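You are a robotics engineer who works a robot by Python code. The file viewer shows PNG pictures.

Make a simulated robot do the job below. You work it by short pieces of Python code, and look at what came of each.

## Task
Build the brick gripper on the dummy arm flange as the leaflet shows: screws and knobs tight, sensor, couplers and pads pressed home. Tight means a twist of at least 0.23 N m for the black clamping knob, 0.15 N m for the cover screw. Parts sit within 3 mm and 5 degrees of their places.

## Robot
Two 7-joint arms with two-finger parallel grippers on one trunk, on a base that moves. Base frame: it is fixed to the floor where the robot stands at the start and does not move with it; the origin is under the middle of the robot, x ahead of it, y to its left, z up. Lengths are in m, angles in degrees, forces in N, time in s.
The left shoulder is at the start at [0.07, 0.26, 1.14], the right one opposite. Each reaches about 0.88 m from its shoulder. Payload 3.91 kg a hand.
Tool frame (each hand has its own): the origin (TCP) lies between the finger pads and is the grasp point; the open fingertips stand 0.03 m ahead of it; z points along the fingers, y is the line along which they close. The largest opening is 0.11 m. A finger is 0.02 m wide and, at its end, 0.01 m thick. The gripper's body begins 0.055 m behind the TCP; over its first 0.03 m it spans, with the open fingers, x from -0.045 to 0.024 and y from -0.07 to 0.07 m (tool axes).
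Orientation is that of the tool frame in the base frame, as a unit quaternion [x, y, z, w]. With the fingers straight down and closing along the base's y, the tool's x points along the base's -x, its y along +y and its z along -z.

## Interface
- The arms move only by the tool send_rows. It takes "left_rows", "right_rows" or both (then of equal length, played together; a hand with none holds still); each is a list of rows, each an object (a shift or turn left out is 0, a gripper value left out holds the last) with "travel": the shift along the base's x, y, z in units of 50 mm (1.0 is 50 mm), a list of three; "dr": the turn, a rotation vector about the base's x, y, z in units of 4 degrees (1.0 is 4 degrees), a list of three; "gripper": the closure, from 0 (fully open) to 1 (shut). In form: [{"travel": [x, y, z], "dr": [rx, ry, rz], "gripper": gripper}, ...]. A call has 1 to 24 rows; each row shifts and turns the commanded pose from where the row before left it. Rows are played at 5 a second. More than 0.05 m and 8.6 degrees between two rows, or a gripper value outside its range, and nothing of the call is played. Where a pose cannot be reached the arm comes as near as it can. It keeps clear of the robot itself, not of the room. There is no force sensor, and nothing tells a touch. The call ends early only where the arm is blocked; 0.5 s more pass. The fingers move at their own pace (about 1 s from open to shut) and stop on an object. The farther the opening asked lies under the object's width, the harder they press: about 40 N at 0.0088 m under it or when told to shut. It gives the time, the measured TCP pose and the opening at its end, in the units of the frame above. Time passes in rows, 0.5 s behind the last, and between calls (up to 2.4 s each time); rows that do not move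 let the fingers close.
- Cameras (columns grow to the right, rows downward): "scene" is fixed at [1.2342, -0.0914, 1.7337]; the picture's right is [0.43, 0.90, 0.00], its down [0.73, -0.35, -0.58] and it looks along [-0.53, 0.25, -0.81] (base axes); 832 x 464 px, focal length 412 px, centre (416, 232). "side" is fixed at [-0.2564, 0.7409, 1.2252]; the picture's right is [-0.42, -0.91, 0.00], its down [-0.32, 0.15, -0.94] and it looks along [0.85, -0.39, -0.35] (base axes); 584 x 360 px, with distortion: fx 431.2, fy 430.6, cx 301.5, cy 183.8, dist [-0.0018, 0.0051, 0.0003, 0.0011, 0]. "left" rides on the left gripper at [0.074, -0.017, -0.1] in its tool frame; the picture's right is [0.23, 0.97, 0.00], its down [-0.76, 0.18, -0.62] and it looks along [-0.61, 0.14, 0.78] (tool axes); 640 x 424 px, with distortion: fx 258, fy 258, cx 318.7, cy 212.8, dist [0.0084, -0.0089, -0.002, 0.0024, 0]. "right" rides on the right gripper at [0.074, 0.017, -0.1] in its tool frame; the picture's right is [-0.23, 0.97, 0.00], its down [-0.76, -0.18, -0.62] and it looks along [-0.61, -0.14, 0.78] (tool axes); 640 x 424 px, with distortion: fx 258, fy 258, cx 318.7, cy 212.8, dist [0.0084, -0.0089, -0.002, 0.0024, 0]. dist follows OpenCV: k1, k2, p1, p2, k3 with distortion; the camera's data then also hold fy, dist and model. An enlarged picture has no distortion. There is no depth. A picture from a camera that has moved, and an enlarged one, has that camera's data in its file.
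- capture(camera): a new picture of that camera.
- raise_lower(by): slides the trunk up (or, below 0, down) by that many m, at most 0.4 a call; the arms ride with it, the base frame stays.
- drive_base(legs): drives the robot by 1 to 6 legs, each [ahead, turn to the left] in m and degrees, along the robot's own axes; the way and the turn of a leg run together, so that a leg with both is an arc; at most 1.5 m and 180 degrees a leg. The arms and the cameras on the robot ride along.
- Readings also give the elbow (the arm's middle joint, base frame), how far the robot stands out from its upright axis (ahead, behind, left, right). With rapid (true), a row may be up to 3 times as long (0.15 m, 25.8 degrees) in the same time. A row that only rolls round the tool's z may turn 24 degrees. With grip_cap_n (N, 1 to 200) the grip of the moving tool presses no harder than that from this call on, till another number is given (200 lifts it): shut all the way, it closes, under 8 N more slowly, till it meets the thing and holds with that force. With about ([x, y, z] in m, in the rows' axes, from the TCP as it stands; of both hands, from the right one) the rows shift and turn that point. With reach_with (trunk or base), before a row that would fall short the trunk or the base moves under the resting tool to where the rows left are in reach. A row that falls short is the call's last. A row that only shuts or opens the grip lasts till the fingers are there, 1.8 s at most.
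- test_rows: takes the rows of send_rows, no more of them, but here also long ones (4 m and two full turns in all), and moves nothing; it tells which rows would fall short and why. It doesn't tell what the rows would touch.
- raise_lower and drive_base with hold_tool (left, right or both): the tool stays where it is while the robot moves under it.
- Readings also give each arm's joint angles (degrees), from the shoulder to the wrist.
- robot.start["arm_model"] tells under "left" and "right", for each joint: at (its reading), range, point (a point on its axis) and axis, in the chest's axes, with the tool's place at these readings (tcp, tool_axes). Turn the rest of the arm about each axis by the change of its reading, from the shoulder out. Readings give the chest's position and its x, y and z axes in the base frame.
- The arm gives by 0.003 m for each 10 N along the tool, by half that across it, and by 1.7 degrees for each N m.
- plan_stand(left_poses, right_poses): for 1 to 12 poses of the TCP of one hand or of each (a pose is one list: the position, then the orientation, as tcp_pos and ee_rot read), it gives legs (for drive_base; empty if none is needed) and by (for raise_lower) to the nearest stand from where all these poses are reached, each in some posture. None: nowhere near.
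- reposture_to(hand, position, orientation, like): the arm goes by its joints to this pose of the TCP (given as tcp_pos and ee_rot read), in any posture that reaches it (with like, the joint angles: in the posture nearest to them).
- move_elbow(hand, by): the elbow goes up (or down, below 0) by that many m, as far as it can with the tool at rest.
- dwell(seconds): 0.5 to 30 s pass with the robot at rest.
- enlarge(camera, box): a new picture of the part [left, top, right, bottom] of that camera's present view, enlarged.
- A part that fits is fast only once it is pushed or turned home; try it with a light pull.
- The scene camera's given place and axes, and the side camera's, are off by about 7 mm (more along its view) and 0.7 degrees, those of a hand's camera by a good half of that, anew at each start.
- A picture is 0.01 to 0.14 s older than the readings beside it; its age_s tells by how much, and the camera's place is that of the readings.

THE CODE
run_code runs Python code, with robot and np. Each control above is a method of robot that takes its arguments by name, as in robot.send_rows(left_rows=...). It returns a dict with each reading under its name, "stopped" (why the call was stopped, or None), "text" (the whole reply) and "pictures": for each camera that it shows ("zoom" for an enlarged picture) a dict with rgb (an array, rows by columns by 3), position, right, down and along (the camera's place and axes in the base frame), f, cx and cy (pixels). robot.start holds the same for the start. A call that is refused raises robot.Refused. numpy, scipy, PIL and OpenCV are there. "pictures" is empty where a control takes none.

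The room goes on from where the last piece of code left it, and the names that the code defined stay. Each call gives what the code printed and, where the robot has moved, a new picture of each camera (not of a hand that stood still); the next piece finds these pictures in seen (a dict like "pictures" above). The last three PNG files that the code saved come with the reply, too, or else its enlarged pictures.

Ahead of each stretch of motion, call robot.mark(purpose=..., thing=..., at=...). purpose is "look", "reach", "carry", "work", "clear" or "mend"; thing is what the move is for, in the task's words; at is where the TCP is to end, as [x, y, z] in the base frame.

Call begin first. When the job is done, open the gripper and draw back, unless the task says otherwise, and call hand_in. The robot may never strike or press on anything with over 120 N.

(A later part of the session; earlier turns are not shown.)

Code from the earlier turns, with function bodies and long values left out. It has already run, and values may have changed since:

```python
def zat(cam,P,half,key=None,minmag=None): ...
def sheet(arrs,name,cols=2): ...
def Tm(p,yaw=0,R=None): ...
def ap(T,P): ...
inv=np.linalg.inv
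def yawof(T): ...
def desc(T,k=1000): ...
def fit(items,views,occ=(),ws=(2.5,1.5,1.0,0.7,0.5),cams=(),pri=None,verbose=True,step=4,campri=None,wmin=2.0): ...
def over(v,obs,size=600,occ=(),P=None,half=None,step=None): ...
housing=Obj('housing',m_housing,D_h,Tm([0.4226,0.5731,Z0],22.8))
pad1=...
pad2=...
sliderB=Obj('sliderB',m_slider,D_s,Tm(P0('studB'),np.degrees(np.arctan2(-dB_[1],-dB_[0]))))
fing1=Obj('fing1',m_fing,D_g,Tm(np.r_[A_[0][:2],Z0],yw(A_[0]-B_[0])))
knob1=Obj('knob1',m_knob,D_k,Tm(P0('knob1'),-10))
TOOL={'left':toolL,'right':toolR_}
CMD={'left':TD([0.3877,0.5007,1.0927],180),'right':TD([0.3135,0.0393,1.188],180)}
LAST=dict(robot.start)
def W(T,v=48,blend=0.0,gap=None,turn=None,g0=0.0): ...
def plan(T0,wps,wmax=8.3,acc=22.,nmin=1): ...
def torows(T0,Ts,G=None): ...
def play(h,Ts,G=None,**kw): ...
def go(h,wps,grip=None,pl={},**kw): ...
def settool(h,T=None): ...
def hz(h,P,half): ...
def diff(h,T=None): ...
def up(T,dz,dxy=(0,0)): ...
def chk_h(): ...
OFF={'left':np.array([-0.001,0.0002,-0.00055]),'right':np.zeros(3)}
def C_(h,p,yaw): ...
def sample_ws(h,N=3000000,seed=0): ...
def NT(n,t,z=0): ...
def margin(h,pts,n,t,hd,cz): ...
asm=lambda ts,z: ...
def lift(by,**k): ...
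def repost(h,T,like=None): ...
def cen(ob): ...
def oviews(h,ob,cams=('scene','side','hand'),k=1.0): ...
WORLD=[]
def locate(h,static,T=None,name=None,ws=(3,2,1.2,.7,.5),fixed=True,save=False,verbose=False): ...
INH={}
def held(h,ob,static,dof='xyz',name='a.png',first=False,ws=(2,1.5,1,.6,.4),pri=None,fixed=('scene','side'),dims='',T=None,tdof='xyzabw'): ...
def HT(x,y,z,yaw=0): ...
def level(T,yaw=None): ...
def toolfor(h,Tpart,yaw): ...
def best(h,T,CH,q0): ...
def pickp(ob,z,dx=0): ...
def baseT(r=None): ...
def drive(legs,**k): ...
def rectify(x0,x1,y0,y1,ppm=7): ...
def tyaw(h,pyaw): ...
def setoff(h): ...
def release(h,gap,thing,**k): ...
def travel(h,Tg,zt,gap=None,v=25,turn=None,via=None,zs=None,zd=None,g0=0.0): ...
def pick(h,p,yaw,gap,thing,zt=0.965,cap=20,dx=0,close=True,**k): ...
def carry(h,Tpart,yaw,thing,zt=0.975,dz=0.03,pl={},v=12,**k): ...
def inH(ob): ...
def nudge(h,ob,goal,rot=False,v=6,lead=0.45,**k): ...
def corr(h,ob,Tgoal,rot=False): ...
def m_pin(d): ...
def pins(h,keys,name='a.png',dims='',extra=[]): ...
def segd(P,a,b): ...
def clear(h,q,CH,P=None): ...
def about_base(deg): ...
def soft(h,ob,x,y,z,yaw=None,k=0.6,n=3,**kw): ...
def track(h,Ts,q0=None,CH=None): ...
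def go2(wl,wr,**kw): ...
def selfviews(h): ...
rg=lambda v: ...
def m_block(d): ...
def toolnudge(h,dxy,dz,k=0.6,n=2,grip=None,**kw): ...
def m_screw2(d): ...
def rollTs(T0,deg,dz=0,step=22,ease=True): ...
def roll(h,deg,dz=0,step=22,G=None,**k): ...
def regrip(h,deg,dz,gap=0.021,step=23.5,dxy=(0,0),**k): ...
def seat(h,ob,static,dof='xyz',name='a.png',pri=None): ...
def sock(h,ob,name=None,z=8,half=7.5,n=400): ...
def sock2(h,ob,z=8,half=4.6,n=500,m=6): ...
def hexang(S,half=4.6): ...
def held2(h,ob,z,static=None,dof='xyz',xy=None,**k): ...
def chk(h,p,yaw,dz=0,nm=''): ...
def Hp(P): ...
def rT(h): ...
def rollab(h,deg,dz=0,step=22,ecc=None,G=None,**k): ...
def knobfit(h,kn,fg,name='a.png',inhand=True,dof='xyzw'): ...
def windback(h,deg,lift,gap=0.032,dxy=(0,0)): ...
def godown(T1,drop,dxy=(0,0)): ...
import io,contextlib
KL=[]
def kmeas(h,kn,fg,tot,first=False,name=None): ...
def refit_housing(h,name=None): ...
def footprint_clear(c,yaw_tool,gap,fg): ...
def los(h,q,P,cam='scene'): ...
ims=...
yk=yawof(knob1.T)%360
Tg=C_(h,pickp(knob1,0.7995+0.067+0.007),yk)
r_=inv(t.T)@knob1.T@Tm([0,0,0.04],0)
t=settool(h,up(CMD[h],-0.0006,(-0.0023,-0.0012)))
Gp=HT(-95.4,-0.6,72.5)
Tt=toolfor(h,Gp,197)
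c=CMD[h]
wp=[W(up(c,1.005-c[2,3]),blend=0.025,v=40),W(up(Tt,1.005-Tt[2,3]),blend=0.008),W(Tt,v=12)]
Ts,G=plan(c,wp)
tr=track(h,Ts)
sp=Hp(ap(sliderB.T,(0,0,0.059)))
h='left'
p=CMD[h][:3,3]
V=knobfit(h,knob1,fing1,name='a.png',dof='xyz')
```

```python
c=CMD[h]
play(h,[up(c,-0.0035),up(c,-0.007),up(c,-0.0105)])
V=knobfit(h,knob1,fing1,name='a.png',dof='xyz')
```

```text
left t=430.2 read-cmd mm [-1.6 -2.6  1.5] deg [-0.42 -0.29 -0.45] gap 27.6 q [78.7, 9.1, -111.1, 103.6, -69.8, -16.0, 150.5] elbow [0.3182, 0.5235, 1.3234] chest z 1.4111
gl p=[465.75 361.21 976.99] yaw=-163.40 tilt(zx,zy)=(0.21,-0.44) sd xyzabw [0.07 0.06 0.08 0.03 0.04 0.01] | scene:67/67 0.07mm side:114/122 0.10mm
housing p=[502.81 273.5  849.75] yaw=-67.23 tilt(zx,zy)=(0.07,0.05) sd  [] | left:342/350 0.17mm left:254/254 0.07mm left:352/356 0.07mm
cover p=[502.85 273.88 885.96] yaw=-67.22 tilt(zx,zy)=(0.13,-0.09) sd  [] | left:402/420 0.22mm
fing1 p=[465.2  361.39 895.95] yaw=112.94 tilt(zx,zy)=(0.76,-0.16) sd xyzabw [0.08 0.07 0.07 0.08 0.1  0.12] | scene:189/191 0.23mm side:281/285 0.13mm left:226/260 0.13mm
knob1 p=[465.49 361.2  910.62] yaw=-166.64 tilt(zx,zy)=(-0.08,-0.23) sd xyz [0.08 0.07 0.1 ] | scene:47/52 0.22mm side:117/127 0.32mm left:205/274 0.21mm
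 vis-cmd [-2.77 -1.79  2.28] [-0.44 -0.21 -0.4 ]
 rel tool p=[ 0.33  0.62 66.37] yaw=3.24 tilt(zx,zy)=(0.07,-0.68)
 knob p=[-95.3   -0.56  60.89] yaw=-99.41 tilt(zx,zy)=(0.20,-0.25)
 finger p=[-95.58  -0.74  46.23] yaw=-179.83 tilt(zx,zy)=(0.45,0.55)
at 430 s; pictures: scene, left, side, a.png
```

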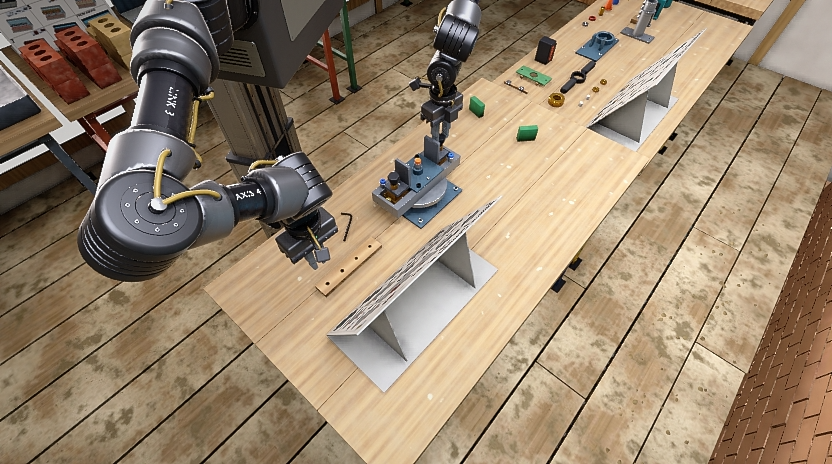

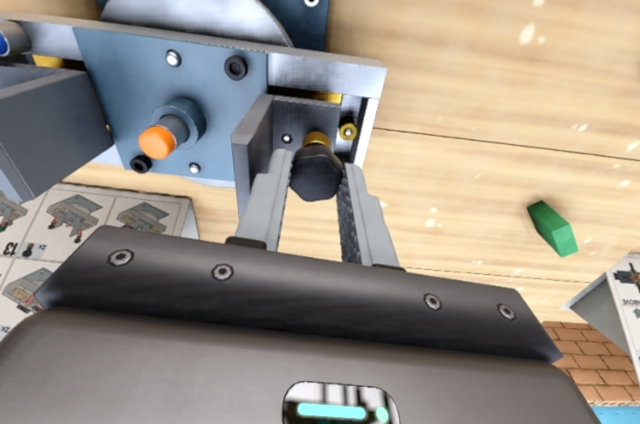

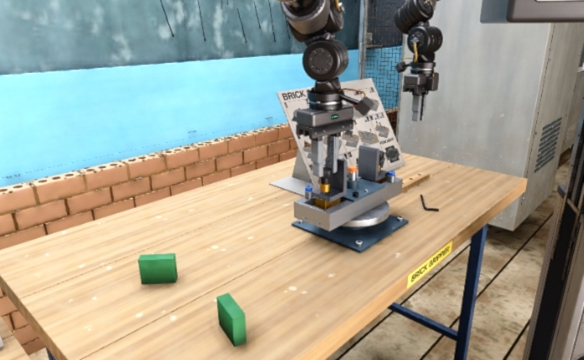

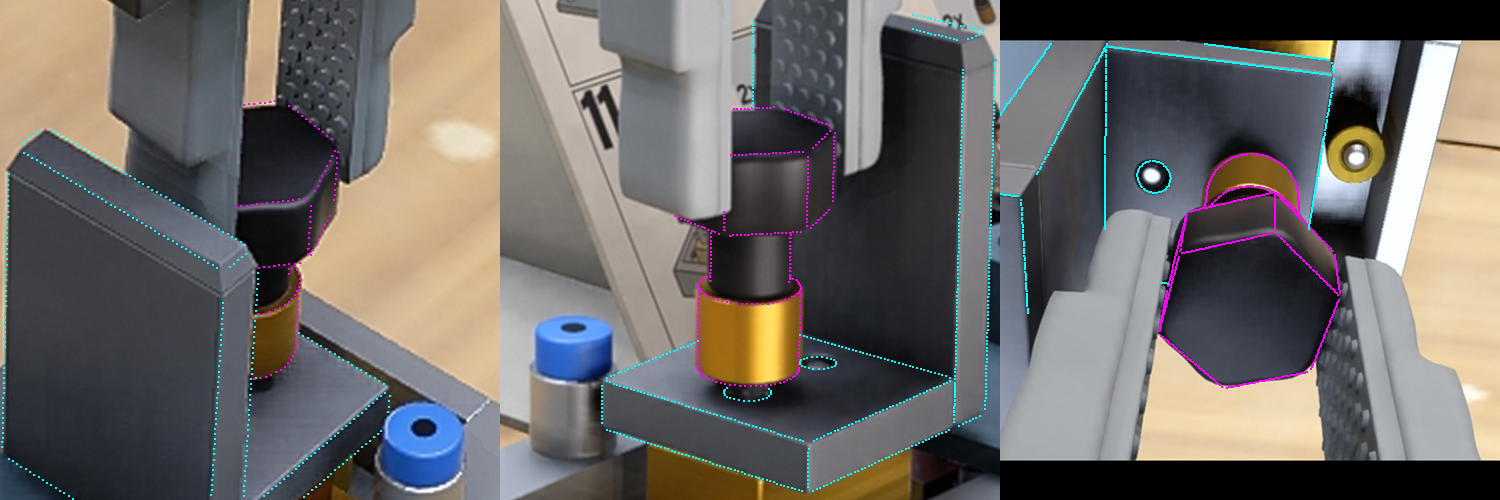

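```python
p=CMD[h][:3,3]
robot.mark(purpose='work',thing='black clamping knob',at=[float(p[0]),float(p[1]),float(p[2]-0.003)])
Ts=rollTs(CMD[h],-300,-0.0004,23.5)
print(robot.test_rows(left_rows=torows(CMD[h],Ts))['text'][:300])
roll(h,-300,-0.0004,step=23.5)
V=knobfit(h,knob1,fing1,name='a.png',dof='xyzw')
```

```text
every row is in reach
left t=433.5 read-cmd mm [-2.  -2.7  2.1] deg [-0.11 -0.23 -0.07] gap 27.6 q [88.8, 3.2, -127.7, 105.5, -53.3, -10.6, -143.7] elbow [0.3504, 0.5072, 1.3834] chest z 1.41
gl p=[465.94 361.32 975.87] yaw=-103.05 tilt(zx,zy)=(0.12,-0.14) sd xyzabw [0.13 0.08 0.14 0.05 0.08 0.06] | scene:59/59 0.37mm side:49/54 0.07mm
housing p=[502.81 273.5  849.75] yaw=-67.23 tilt(zx,zy)=(0.07,0.05) sd  [] | left:280/284 0.04mm left:268/271 0.08mm
cover p=[502.85 273.88 885.96] yaw=-67.22 tilt(zx,zy)=(0.13,-0.09) sd  [] | 
fing1 p=[465.18 361.41 895.78] yaw=112.94 tilt(zx,zy)=(0.61,-0.18) sd xyzabw [0.09 0.07 0.07 0.08 0.11 0.11] | scene:190/191 0.22mm side:279/287 0.17mm left:239/313 0.12mm
knob1 p=[465.5  360.95 909.6 ] yaw=-106.38 tilt(zx,zy)=(0.53,-0.09) sd xyzw [0.1  0.08 0.1  0.51] | scene:27/28 0.22mm side:99/104 0.30mm left:217/274 0.18mm
 vis-cmd [-2.58 -1.68  1.56] [-0.14 -0.12 -0.05]
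 rel tool p=[ 0.33  0.51 66.27] yaw=3.32 tilt(zx,zy)=(0.08,-0.68)
 knob p=[-95.06  -0.65  59.88] yaw=-39.14 tilt(zx,zy)=(0.30,0.37)
 finger p=[-95.61  -0.75  46.05] yaw=-179.82 tilt(zx,zy)=(0.42,0.41)
at 434 s; pictures: scene, left, side, a.png
```

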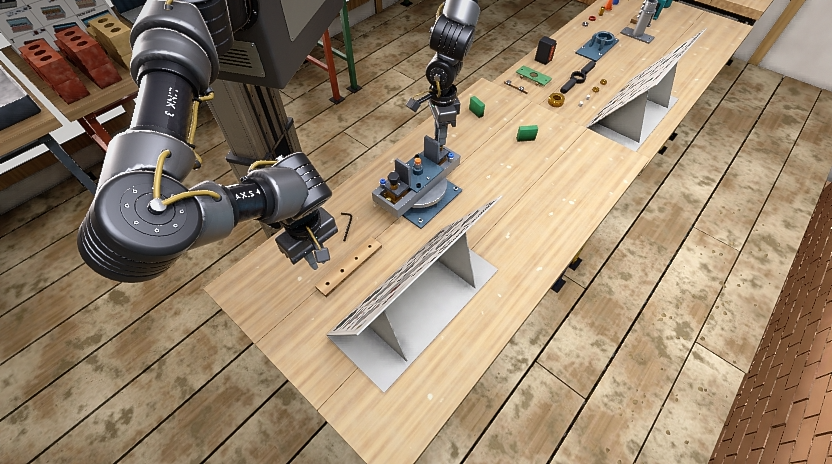

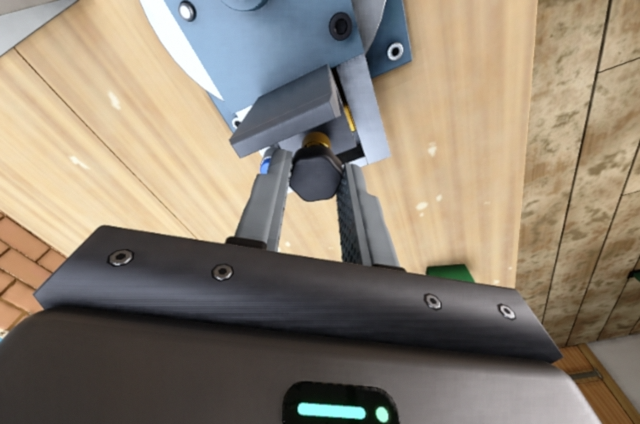

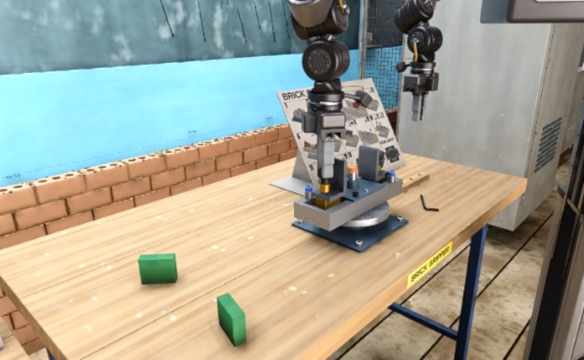

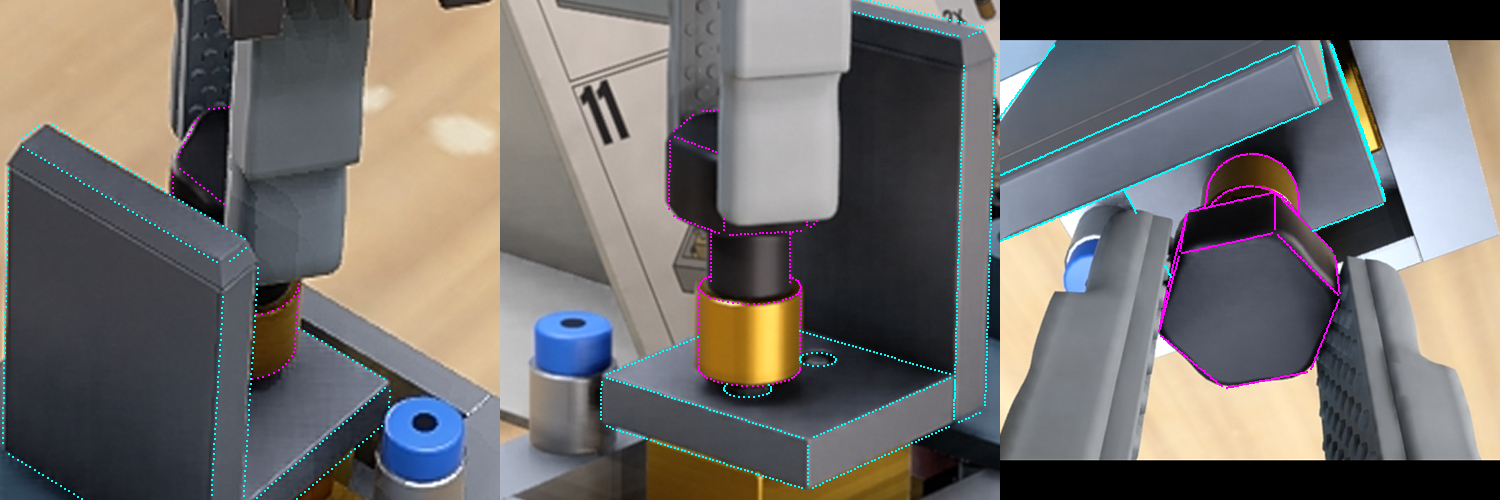

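```python
Ts,G=windback(h,300,0.0127)
A,B=godown(Ts[-1],0.0097)
play(h,Ts,G)
V=knobfit(h,knob1,fing1,name='a.png',inhand=False,dof='xyzw')
```

```text
left t=437.7 read-cmd mm [-1.8 -3.6 -0.1] deg [ 0.1   0.13 -0.09] gap 31.7 q [78.7, 9.1, -109.2, 104.5, -72.4, -16.0, 151.7] elbow [0.3196, 0.5253, 1.3293] chest z 1.4111
gl p=[466.76 360.92 986.62] yaw=-163.19 tilt(zx,zy)=(-0.04,0.11) sd xyzabw [0.07 0.06 0.08 0.03 0.04 0.01] | scene:74/74 0.10mm side:127/132 0.09mm
housing p=[502.81 273.5  849.75] yaw=-67.23 tilt(zx,zy)=(0.07,0.05) sd  [] | left:351/357 0.13mm left:242/243 0.08mm left:336/338 0.09mm
cover p=[502.85 273.88 885.96] yaw=-67.22 tilt(zx,zy)=(0.13,-0.09) sd  [] | left:416/431 0.21mm
fing1 p=[465.21 361.43 895.97] yaw=112.88 tilt(zx,zy)=(0.80,-0.20) sd xyzabw [0.08 0.07 0.07 0.08 0.1  0.12] | scene:189/191 0.22mm side:287/291 0.13mm left:220/251 0.14mm
knob1 p=[465.39 361.28 909.44] yaw=-106.20 tilt(zx,zy)=(0.53,-0.09) sd xyzw [0.08 0.06 0.1  0.61] | scene:49/52 0.25mm side:123/141 0.26mm left:185/269 0.17mm
 vis-cmd [-1.76 -2.08 -0.4 ] [ 0.11  0.04 -0.19]
 rel tool p=[ 1.19  0.58 77.18] yaw=-56.99 tilt(zx,zy)=(-0.47,-0.12)
 knob p=[-95.41  -0.62  59.71] yaw=-38.96 tilt(zx,zy)=(0.30,0.37)
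 finger p=[-95.62  -0.72  46.25] yaw=-179.89 tilt(zx,zy)=(0.51,0.58)
at 438 s; pictures: scene, left, side, a.png
```

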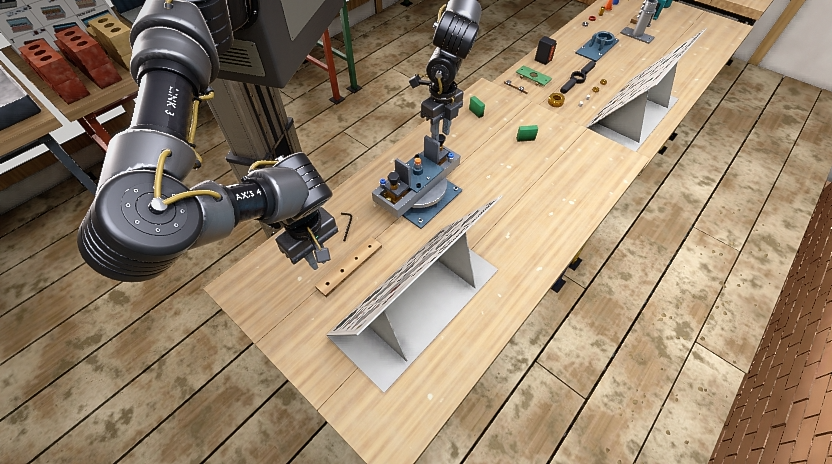

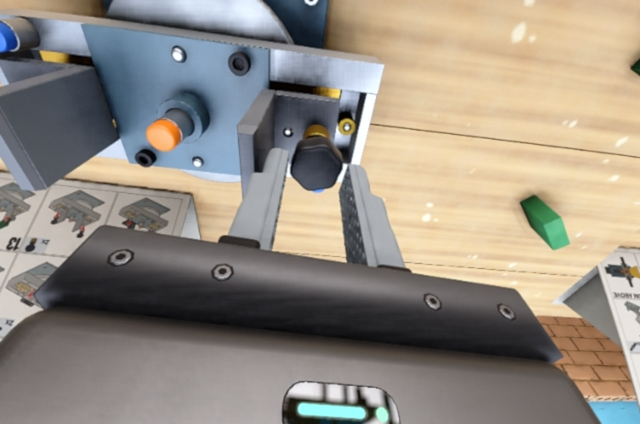

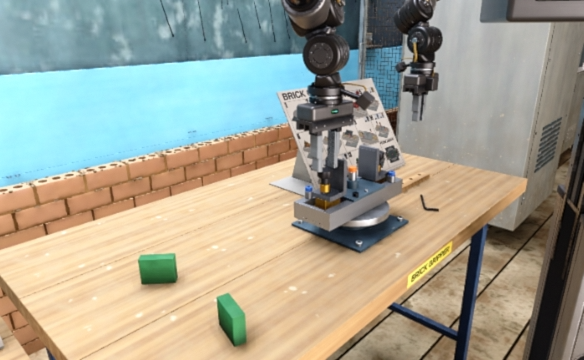

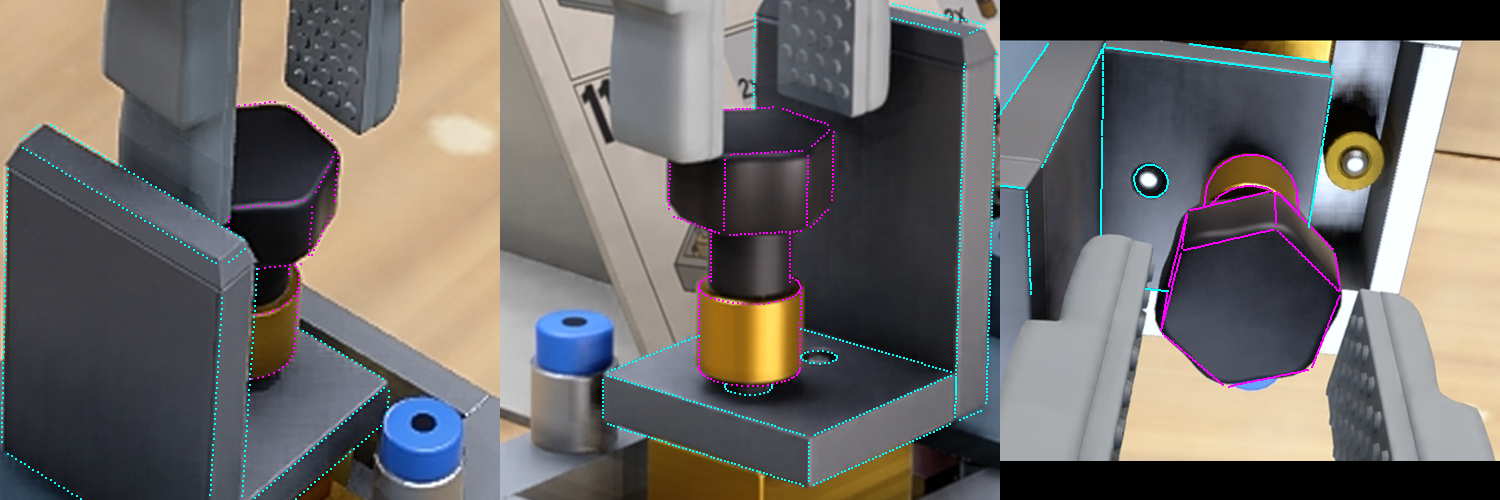

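```python
d=TOOL[h].T[:3,:3]@np.array([0.0007,0.0003,0])
A,B=godown(CMD[h],0.0094,d[:2]); play(h,A,B)
roll(h,-300,-0.0012,step=23.5)
Ts,G=windback(h,300,0.0100)
play(h,Ts,G)
knob1.T=up(knob1.T,-0.00104)
V=knobfit(h,knob1,fing1,name='a.png',inhand=False,dof='xyzw')
```

```text
left t=439.2 read-cmd mm [-0.6 -4.  -0.2] deg [ 0.08  0.24 -0.09] gap 27.8 q [77.6, 9.1, -109.7, 103.3, -71.7, -16.8, 150.6] elbow [0.3188, 0.5223, 1.3204] chest z 1.4111
left t=442.4 read-cmd mm [-0.6 -3.5  0.5] deg [ 0.11  0.23 -0.07] gap 27.8 q [88.9, 2.6, -128.5, 105.3, -52.8, -10.6, -143.4] elbow [0.3537, 0.507, 1.3883] chest z 1.4118
left t=446.5 read-cmd mm [ 0.4 -4.2  0.4] deg [-0.02  0.11  0.02] gap 31.5 q [79.0, 9.0, -109.9, 104.6, -71.8, -15.8, 152.1] elbow [0.3211, 0.523, 1.3285] chest z 1.4112
gl p=[465.97 360.99 986.  ] yaw=-163.04 tilt(zx,zy)=(-0.19,0.09) sd xyzabw [0.07 0.06 0.08 0.03 0.04 0.01] | scene:73/73 0.12mm side:125/132 0.06mm
housing p=[502.81 273.5  849.75] yaw=-67.23 tilt(zx,zy)=(0.07,0.05) sd  [] | left:361/365 0.12mm left:244/245 0.07mm left:332/334 0.07mm
cover p=[502.85 273.88 885.96] yaw=-67.22 tilt(zx,zy)=(0.13,-0.09) sd  [] | left:417/432 0.21mm
fing1 p=[465.23 361.4  895.85] yaw=112.83 tilt(zx,zy)=(0.29,0.02) sd xyzabw [0.08 0.07 0.07 0.08 0.12 0.12] | scene:191/193 0.24mm side:286/292 0.10mm left:230/249 0.16mm
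knob1 p=[465.27 361.33 908.45] yaw=-106.55 tilt(zx,zy)=(0.53,-0.09) sd xyzw [0.08 0.06 0.1  0.59] | scene:48/52 0.22mm side:119/139 0.21mm left:186/269 0.18mm
 vis-cmd [-1.79 -2.1  -0.42] [ 0.09  0.19 -0.04]
 rel tool p=[ 0.37  0.34 77.55] yaw=-56.49 tilt(zx,zy)=(-0.33,-0.10)
 knob p=[-95.51  -0.72  58.72] yaw=-39.31 tilt(zx,zy)=(0.31,0.37)
 finger p=[-95.59  -0.7   46.12] yaw=-179.93 tilt(zx,zy)=(0.11,0.19)
at 447 s; pictures: scene, side, a.png
```

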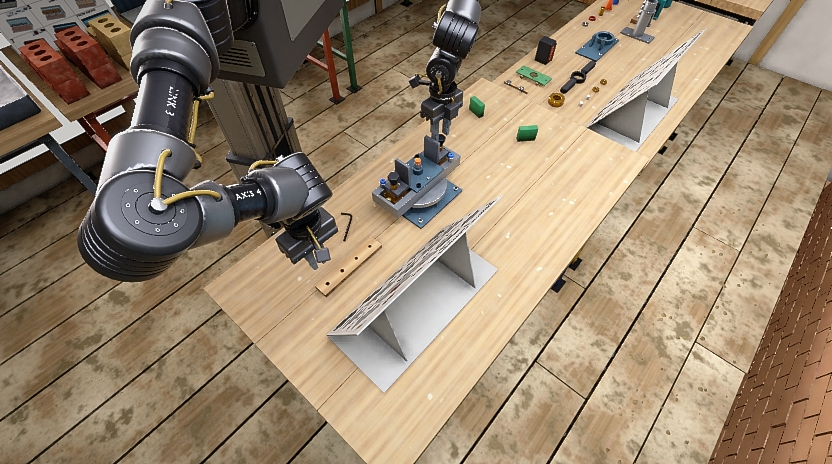

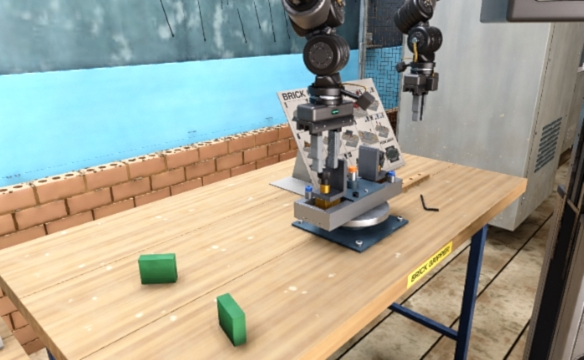

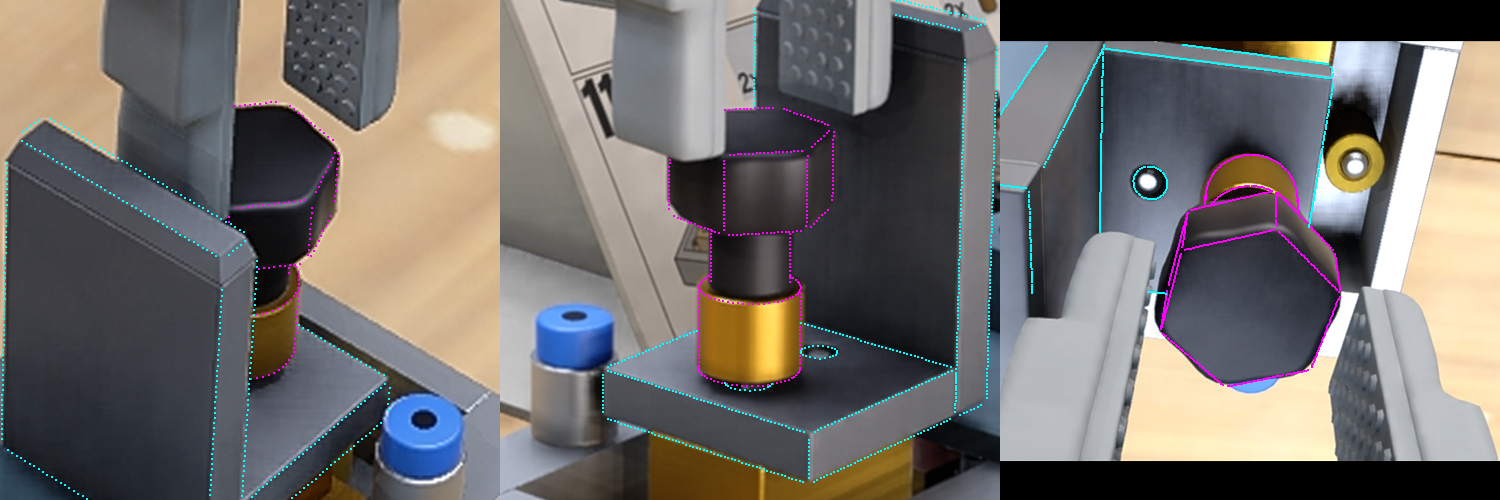

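```python
A,B=godown(CMD[h],0.0096); play(h,A,B)
roll(h,-300,-0.0012,step=23.5)
Ts,G=windback(h,300,0.0100); A,B=godown(Ts[-1],0.0098); play(h,Ts+A,G+B)
roll(h,-300,-0.0012,step=23.5)
Ts,G=windback(h,300,0.0100)
play(h,Ts,G)
knob1.T=up(knob1.T,-0.00208)
V=knobfit(h,knob1,fing1,name='a.png',inhand=False,dof='xyzw')
```

```text
left t=447.8 read-cmd mm [-1.3 -3.  -0.6] deg [-0.02  0.11 -0.32] gap 27.5 q [78.0, 9.0, -110.4, 103.5, -71.1, -16.7, 150.8] elbow [0.3198, 0.524, 1.3225] chest z 1.4112
left t=451.0 read-cmd mm [ 0.6 -3.1 -0.7] deg [-0.07  0.09 -0.24] gap 27.4 q [87.6, 3.8, -126.1, 105.0, -55.2, -11.0, -144.7] elbow [0.3495, 0.5095, 1.378] chest z 1.4104
left t=456.1 read-cmd mm [ 0.  -1.3 -0.1] deg [-0.03  0.23 -0.2 ] gap 27.5 q [79.2, 8.6, -111.7, 103.7, -69.9, -15.8, 151.4] elbow [0.3218, 0.5229, 1.3265] chest z 1.4082
left t=459.3 read-cmd mm [-0.6 -1.7  0.4] deg [ 0.16 -0.02 -0.32] gap 27.4 q [88.5, 2.8, -128.1, 105.0, -53.4, -10.8, -143.9] elbow [0.3514, 0.5072, 1.382] chest z 1.4112
left t=463.8 read-cmd mm [-0.4 -3.6  0.4] deg [-0.11 -0.02  0.02] gap 32.2 q [80.9, 8.5, -112.2, 105.2, -69.5, -14.7, 153.0] elbow [0.3252, 0.5238, 1.3347] chest z 1.4079
gl p=[466.03 360.91 984.78] yaw=-163.08 tilt(zx,zy)=(-0.05,0.00) sd xyzabw [0.07 0.06 0.08 0.03 0.04 0.01] | scene:74/74 0.12mm side:125/132 0.07mm
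housing p=[502.81 273.5  849.75] yaw=-67.23 tilt(zx,zy)=(0.07,0.05) sd  [] | left:356/360 0.17mm left:243/244 0.08mm left:334/335 0.09mm
cover p=[502.85 273.88 885.96] yaw=-67.22 tilt(zx,zy)=(0.13,-0.09) sd  [] | left:411/429 0.22mm
fing1 p=[465.08 361.63 895.97] yaw=112.82 tilt(zx,zy)=(0.82,-0.19) sd xyzabw [0.07 0.06 0.07 0.07 0.1  0.12] | scene:190/191 0.23mm side:282/284 0.13mm left:222/249 0.12mm
knob1 p=[465.34 361.48 906.25] yaw=-105.78 tilt(zx,zy)=(0.53,-0.08) sd xyzw [0.08 0.06 0.1  0.59] | scene:49/50 0.28mm side:121/141 0.23mm left:183/271 0.17mm
 vis-cmd [-1.74 -2.17  0.16] [ 0.    0.05 -0.08]
 rel tool p=[ 0.42  0.72 78.53] yaw=-57.29 tilt(zx,zy)=(-0.43,-0.22)
 knob p=[-95.61  -0.59  56.53] yaw=-38.55 tilt(zx,zy)=(0.30,0.37)
 finger p=[-95.86  -0.76  46.25] yaw=-179.94 tilt(zx,zy)=(0.51,0.60)
at 464 s; pictures: scene, side, a.png
```

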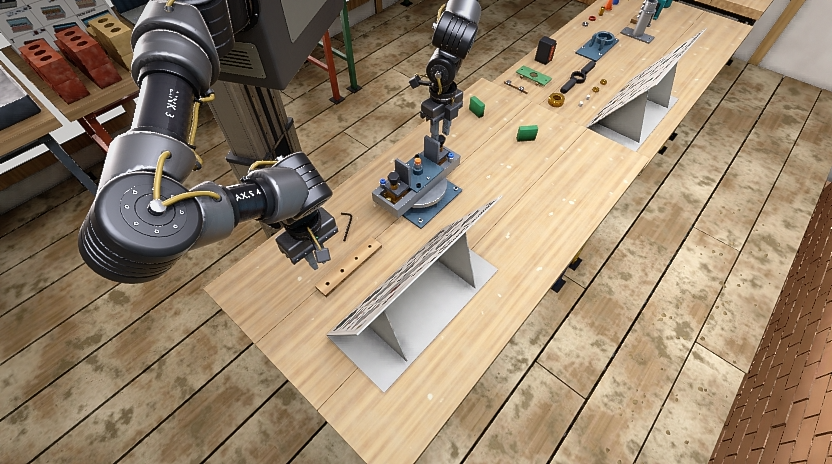

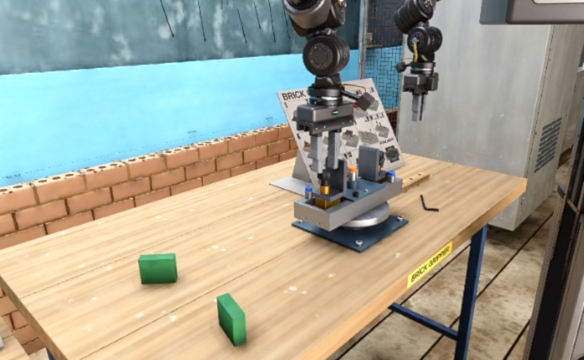

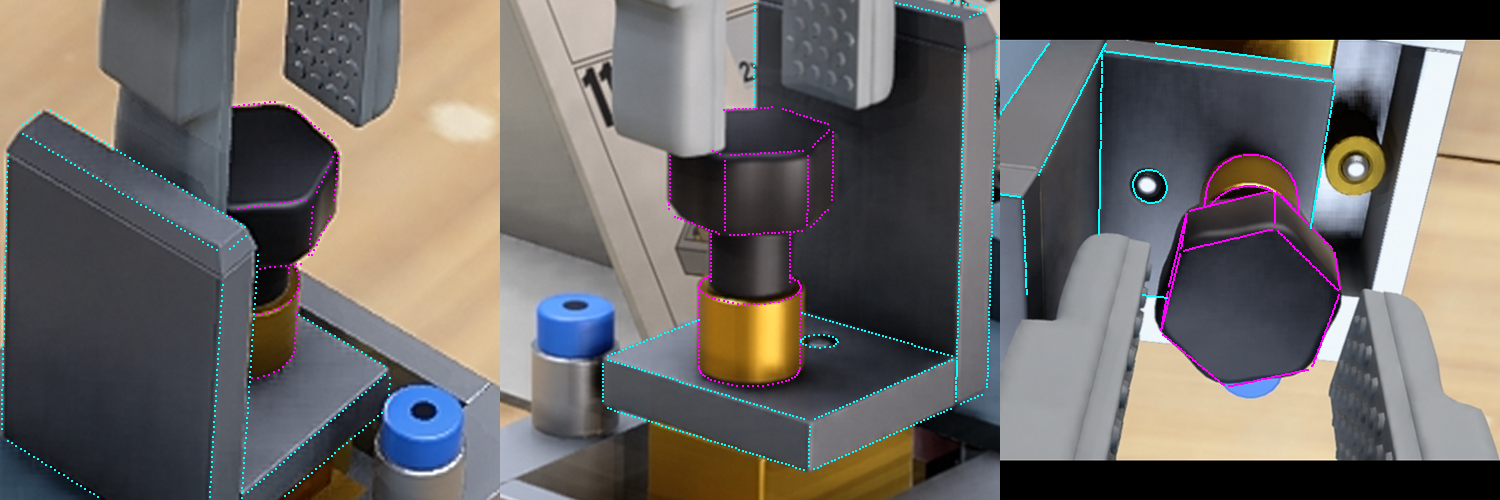

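```python
d=TOOL[h].T[:3,:3]@np.array([0.0001,0.0003,0])
A,B=godown(CMD[h],0.0106,d[:2]); play(h,A,B)
KL=[]
kmeas(h,knob1,fing1,0,first=True)
roll(h,-240,-0.0010,step=23.5)
kmeas(h,knob1,fing1,240,name='a.png')
```

```text
left t=465.2 read-cmd mm [-0.8 -2.3  1. ] deg [-0.13  0.1   0.02] gap 27.8 q [79.7, 8.5, -112.7, 103.9, -68.8, -15.6, 151.6] elbow [0.325, 0.5227, 1.3281] chest z 1.4079
turned 0 wind-up -0.14 vis-cmd [-2.27 -2.14  0.18] in hand p=[-0.2   0.2  67.95] yaw=-57.34 tilt(zx,zy)=(-0.48,-0.25) | knob [-95.54  -0.62  56.52] yaw -105.8 finger p=[-95.96  -0.72  46.24] yaw=-179.93 tilt(zx,zy)=(0.48,0.59)
left t=468.1 read-cmd mm [-0.5 -4.   0.7] deg [-0.19 -0.17 -0.33] gap 27.8 q [87.2, 4.3, -125.1, 105.2, -56.1, -11.4, -84.8] elbow [0.3454, 0.5139, 1.3735] chest z 1.4081
turned 240 wind-up -0.28 vis-cmd [-1.54 -2.23  0.63] in hand p=[-0.3  -0.09 68.19] yaw=-58.84 tilt(zx,zy)=(-0.64,-0.12) | knob [-95.21  -0.19  55.73] yaw 15.6 finger p=[-95.94  -0.73  46.14] yaw=-179.87 tilt(zx,zy)=(0.33,0.32)
at 468 s; pictures: scene, left, side, a.png
```

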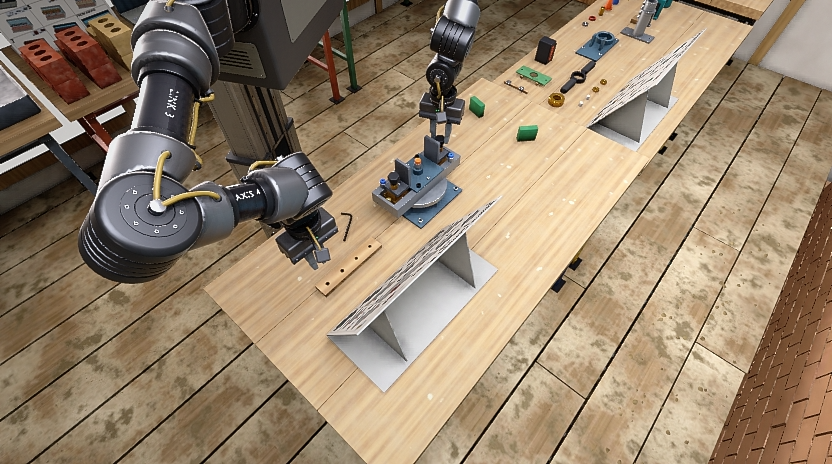

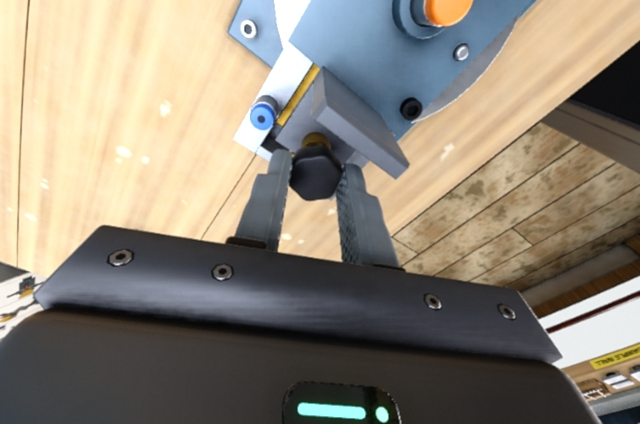

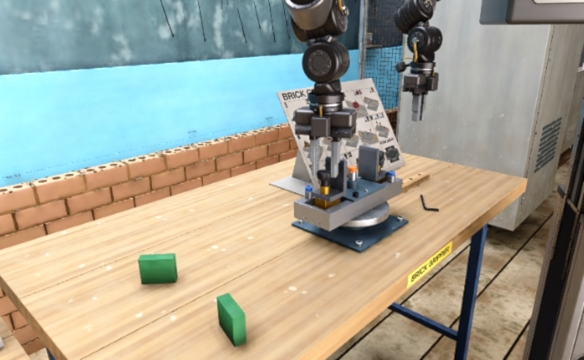

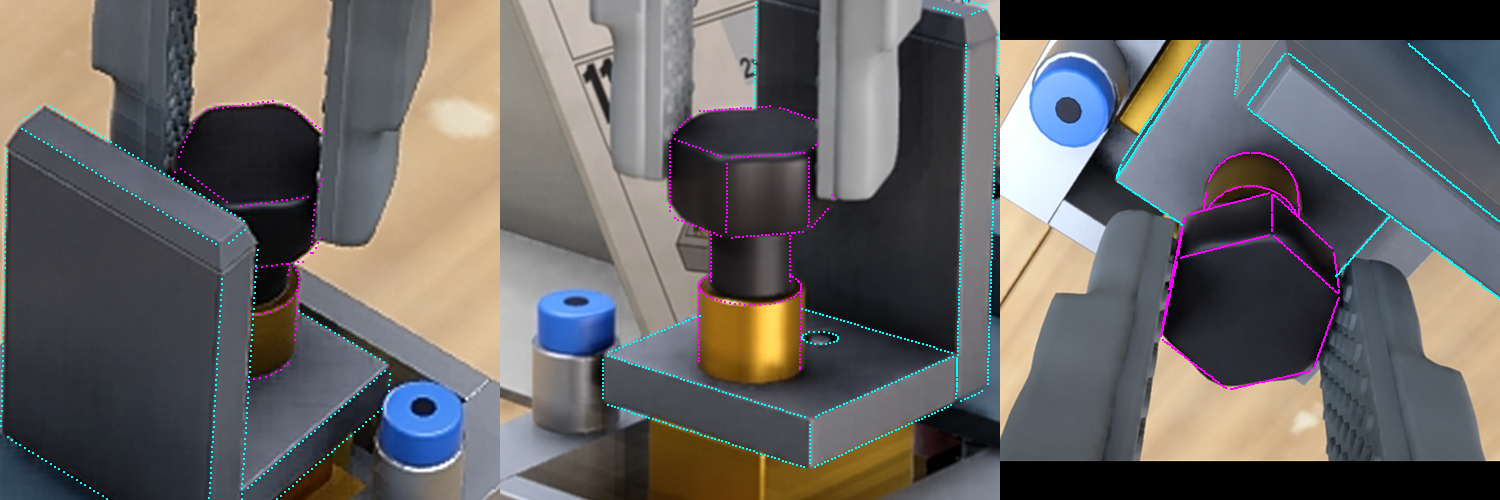

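```python
roll(h,-24,-0.0001,step=12)
kmeas(h,knob1,fing1,264,name='a.png')
```

```text
left t=469.1 read-cmd mm [ 0.  -3.8  0.8] deg [-0.22 -0.13  0.51] gap 27.8 q [86.3, 4.5, -124.5, 104.5, -56.6, -11.8, -108.7] elbow [0.3444, 0.5122, 1.3689] chest z 1.4116
turned 264 wind-up 0.47 vis-cmd [-1.39 -2.13  0.89] in hand p=[-0.03 -0.23 68.24] yaw=-60.53 tilt(zx,zy)=(-0.57,-0.08) | knob [-94.62   0.53  55.85] yaw -6.0 finger p=[-95.51   0.04  46.1 ] yaw=179.37 tilt(zx,zy)=(0.15,0.31)
at 469 s; pictures: scene, left, side, a.png
```

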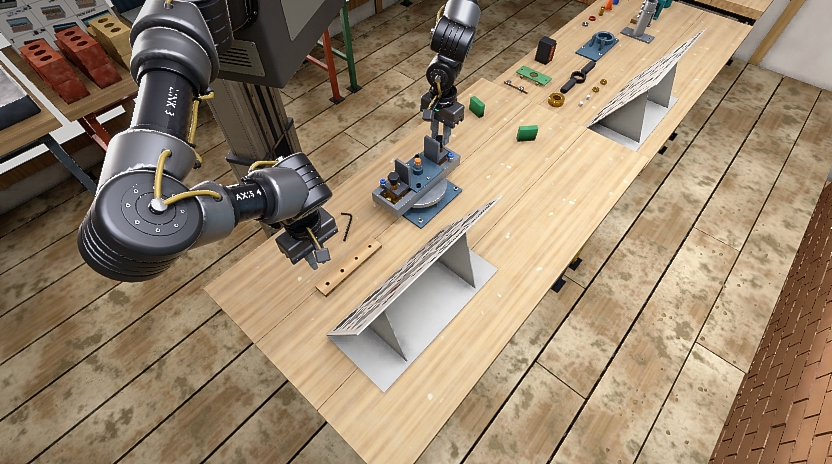

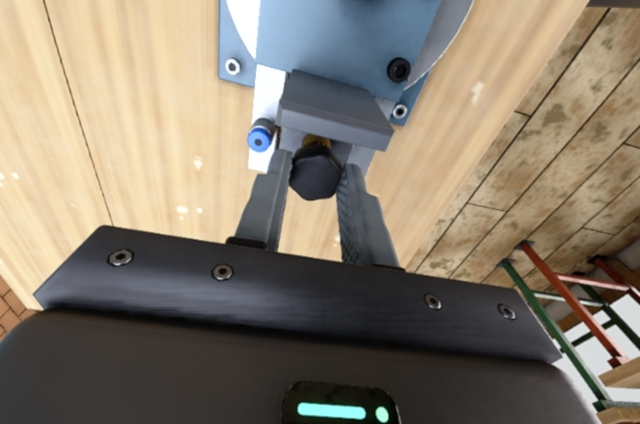

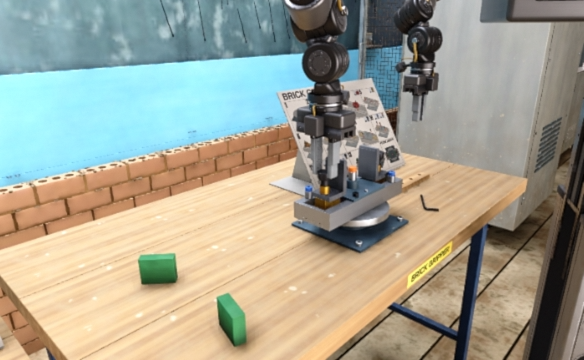

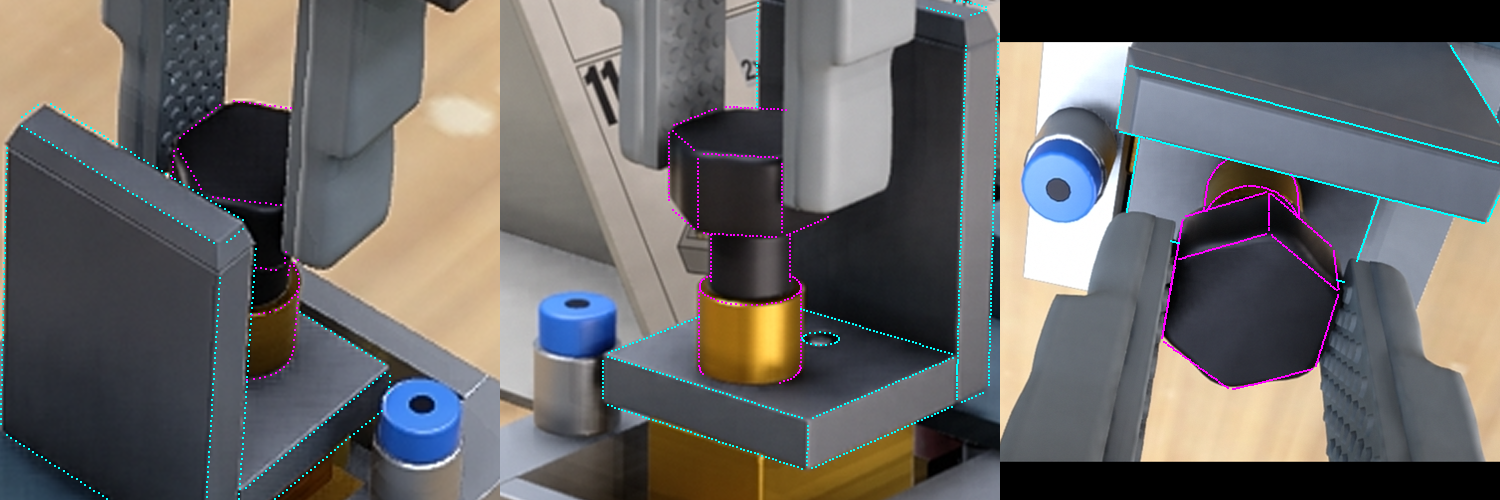

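```python
roll(h,-10,0,step=5)
try:
    refit_housing(h)
except Exception as e: print(e)
kmeas(h,knob1,fing1,274,name='a.png')
```

```text
left t=470.0 read-cmd mm [ 0.4 -2.7 -0.5] deg [-0.14 -0.18  1.06] gap 27.5 q [87.0, 4.2, -125.6, 104.8, -55.5, -11.7, -117.8] elbow [0.3471, 0.5111, 1.3729] chest z 1.4116
gl p=[465.99 361.61 973.37] yaw=-75.78 tilt(zx,zy)=(0.33,0.10) sd xyzabw [0.23 0.14 0.12 0.12 0.1  0.09] | scene:76/88 0.23mm side:110/114 0.13mm
housing p=[502.83 273.55 849.75] yaw=-67.25 tilt(zx,zy)=(0.07,0.05) sd xyw [0.05 0.06 0.03] | scene:515/518 0.12mm side:387/388 0.20mm left:247/311 0.09mm
flange p=[503.18 273.84 799.5 ] yaw=22.71 tilt(zx,zy)=(0.00,0.00) sd  [] | 
housing moved p=[-0.04  0.03  0.  ] yaw=-0.02 tilt(zx,zy)=(0.00,0.00) vis-cmd [-1.59 -1.74  0.45] [ 0.09 -0.33  1.22]
turned 274 wind-up 1.27 vis-cmd [-1.55 -1.71  0.49] in hand p=[ 0.65 -0.34 68.  ] yaw=-61.14 tilt(zx,zy)=(-0.58,-0.02) | knob [-94.56   0.66  55.68] yaw -14.6 finger p=[-95.67  -0.06  46.11] yaw=179.27 tilt(zx,zy)=(0.29,0.29)
at 470 s; pictures: scene, left, side, a.png
```

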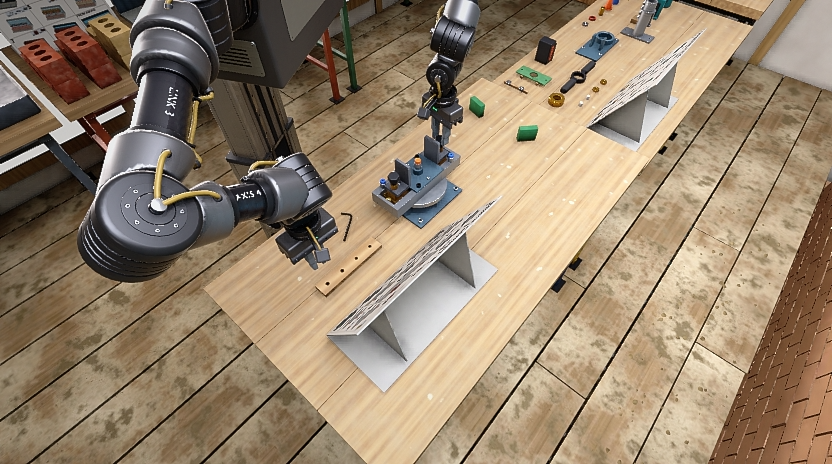

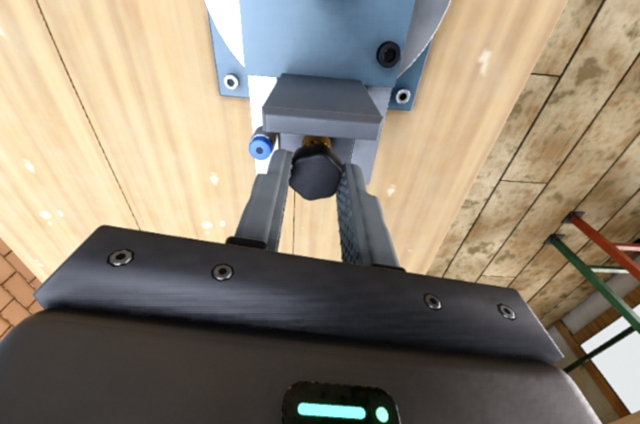

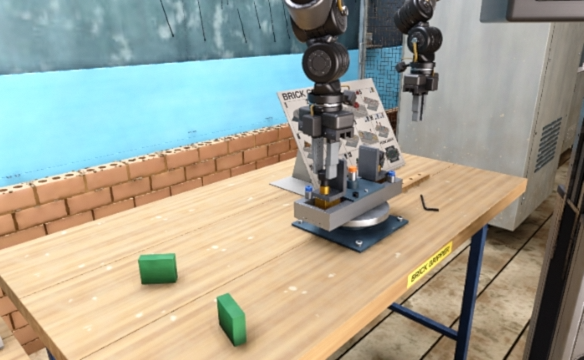

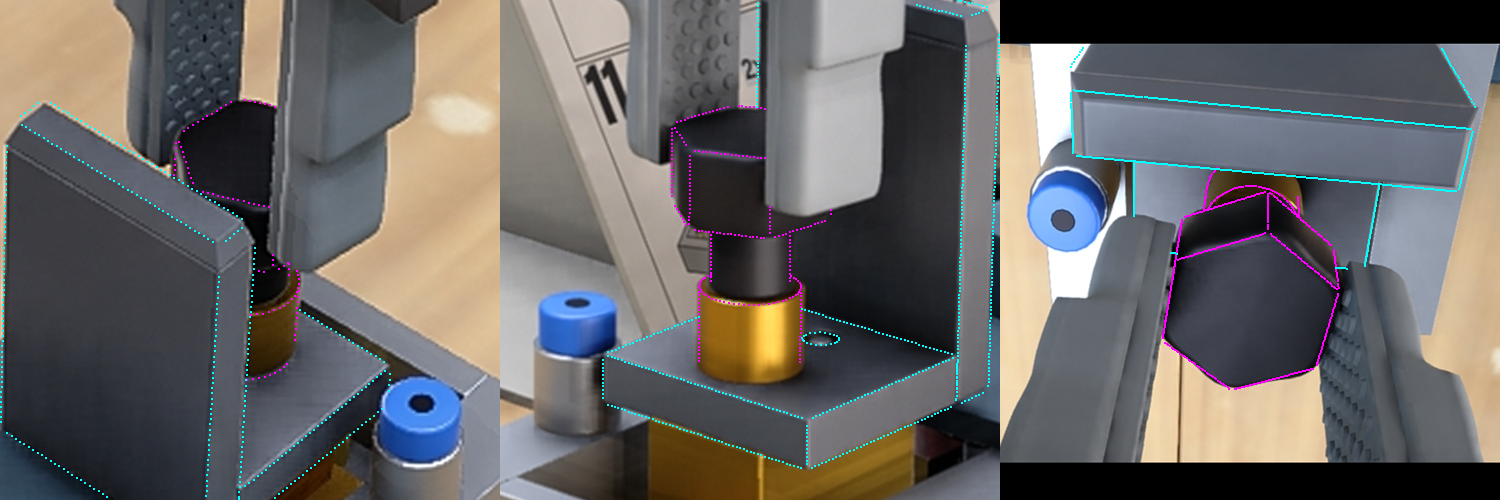

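```python
release(h,0.036,'black clamping knob')
with contextlib.redirect_stdout(io.StringIO()): knobfit(h,knob1,fing1,name='a.png',inhand=False)
print('vis-cmd',*diff(h),'knob',np.round(inH(knob1),2),yawof(knob1.T),'finger',desc(inv(housing.T)@fing1.T))
if knob1 not in WORLD: WORLD.append(knob1)
print([o.name for o in WORLD])
for o in (pad1,pad2): print(desc(o.T), getattr(o,'d',None))
```

```text
left t=470.8 read-cmd mm [-0.5 -2.7 -0.8] deg [-0.12 -0.34 -0.02] gap 35.4 q [86.9, 4.2, -125.8, 104.9, -55.3, -11.8, -118.8] elbow [0.346, 0.5099, 1.3723] chest z 1.4115
vis-cmd [-2.63 -2.3  -0.75] [-0.09 -0.33  0.1 ] knob [-94.49   0.66  55.7 ] -13.763846739560671 finger p=[-95.67  -0.04  46.1 ] yaw=179.15 tilt(zx,zy)=(0.26,0.32)
['housing', 'flange', 'bush', 'crank', 'sleeve1', 'sleeve2', 'sliderB', 'sliderA', 'link2', 'link1', 'cover', 'scr1', 'scr2', 'coup1', 'coup2', 'sensor', 'fing1', 'fing2', 'knob2', 'knob1']
p=[258.68 621.52 799.5 ] yaw=-83.49 tilt(zx,zy)=(0.00,0.00) {'t': np.float64(19.49798157490446), 'w': np.float64(59.0784783032615), 'h': np.float64(49.59668574911312)}
p=[447.86 699.34 799.5 ] yaw=-19.50 tilt(zx,zy)=(0.00,0.00) {'t': np.float64(19.49798157490446), 'w': np.float64(59.0784783032615), 'h': np.float64(49.59668574911312)}
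at 471 s; pictures: scene, left, side, a.png
```

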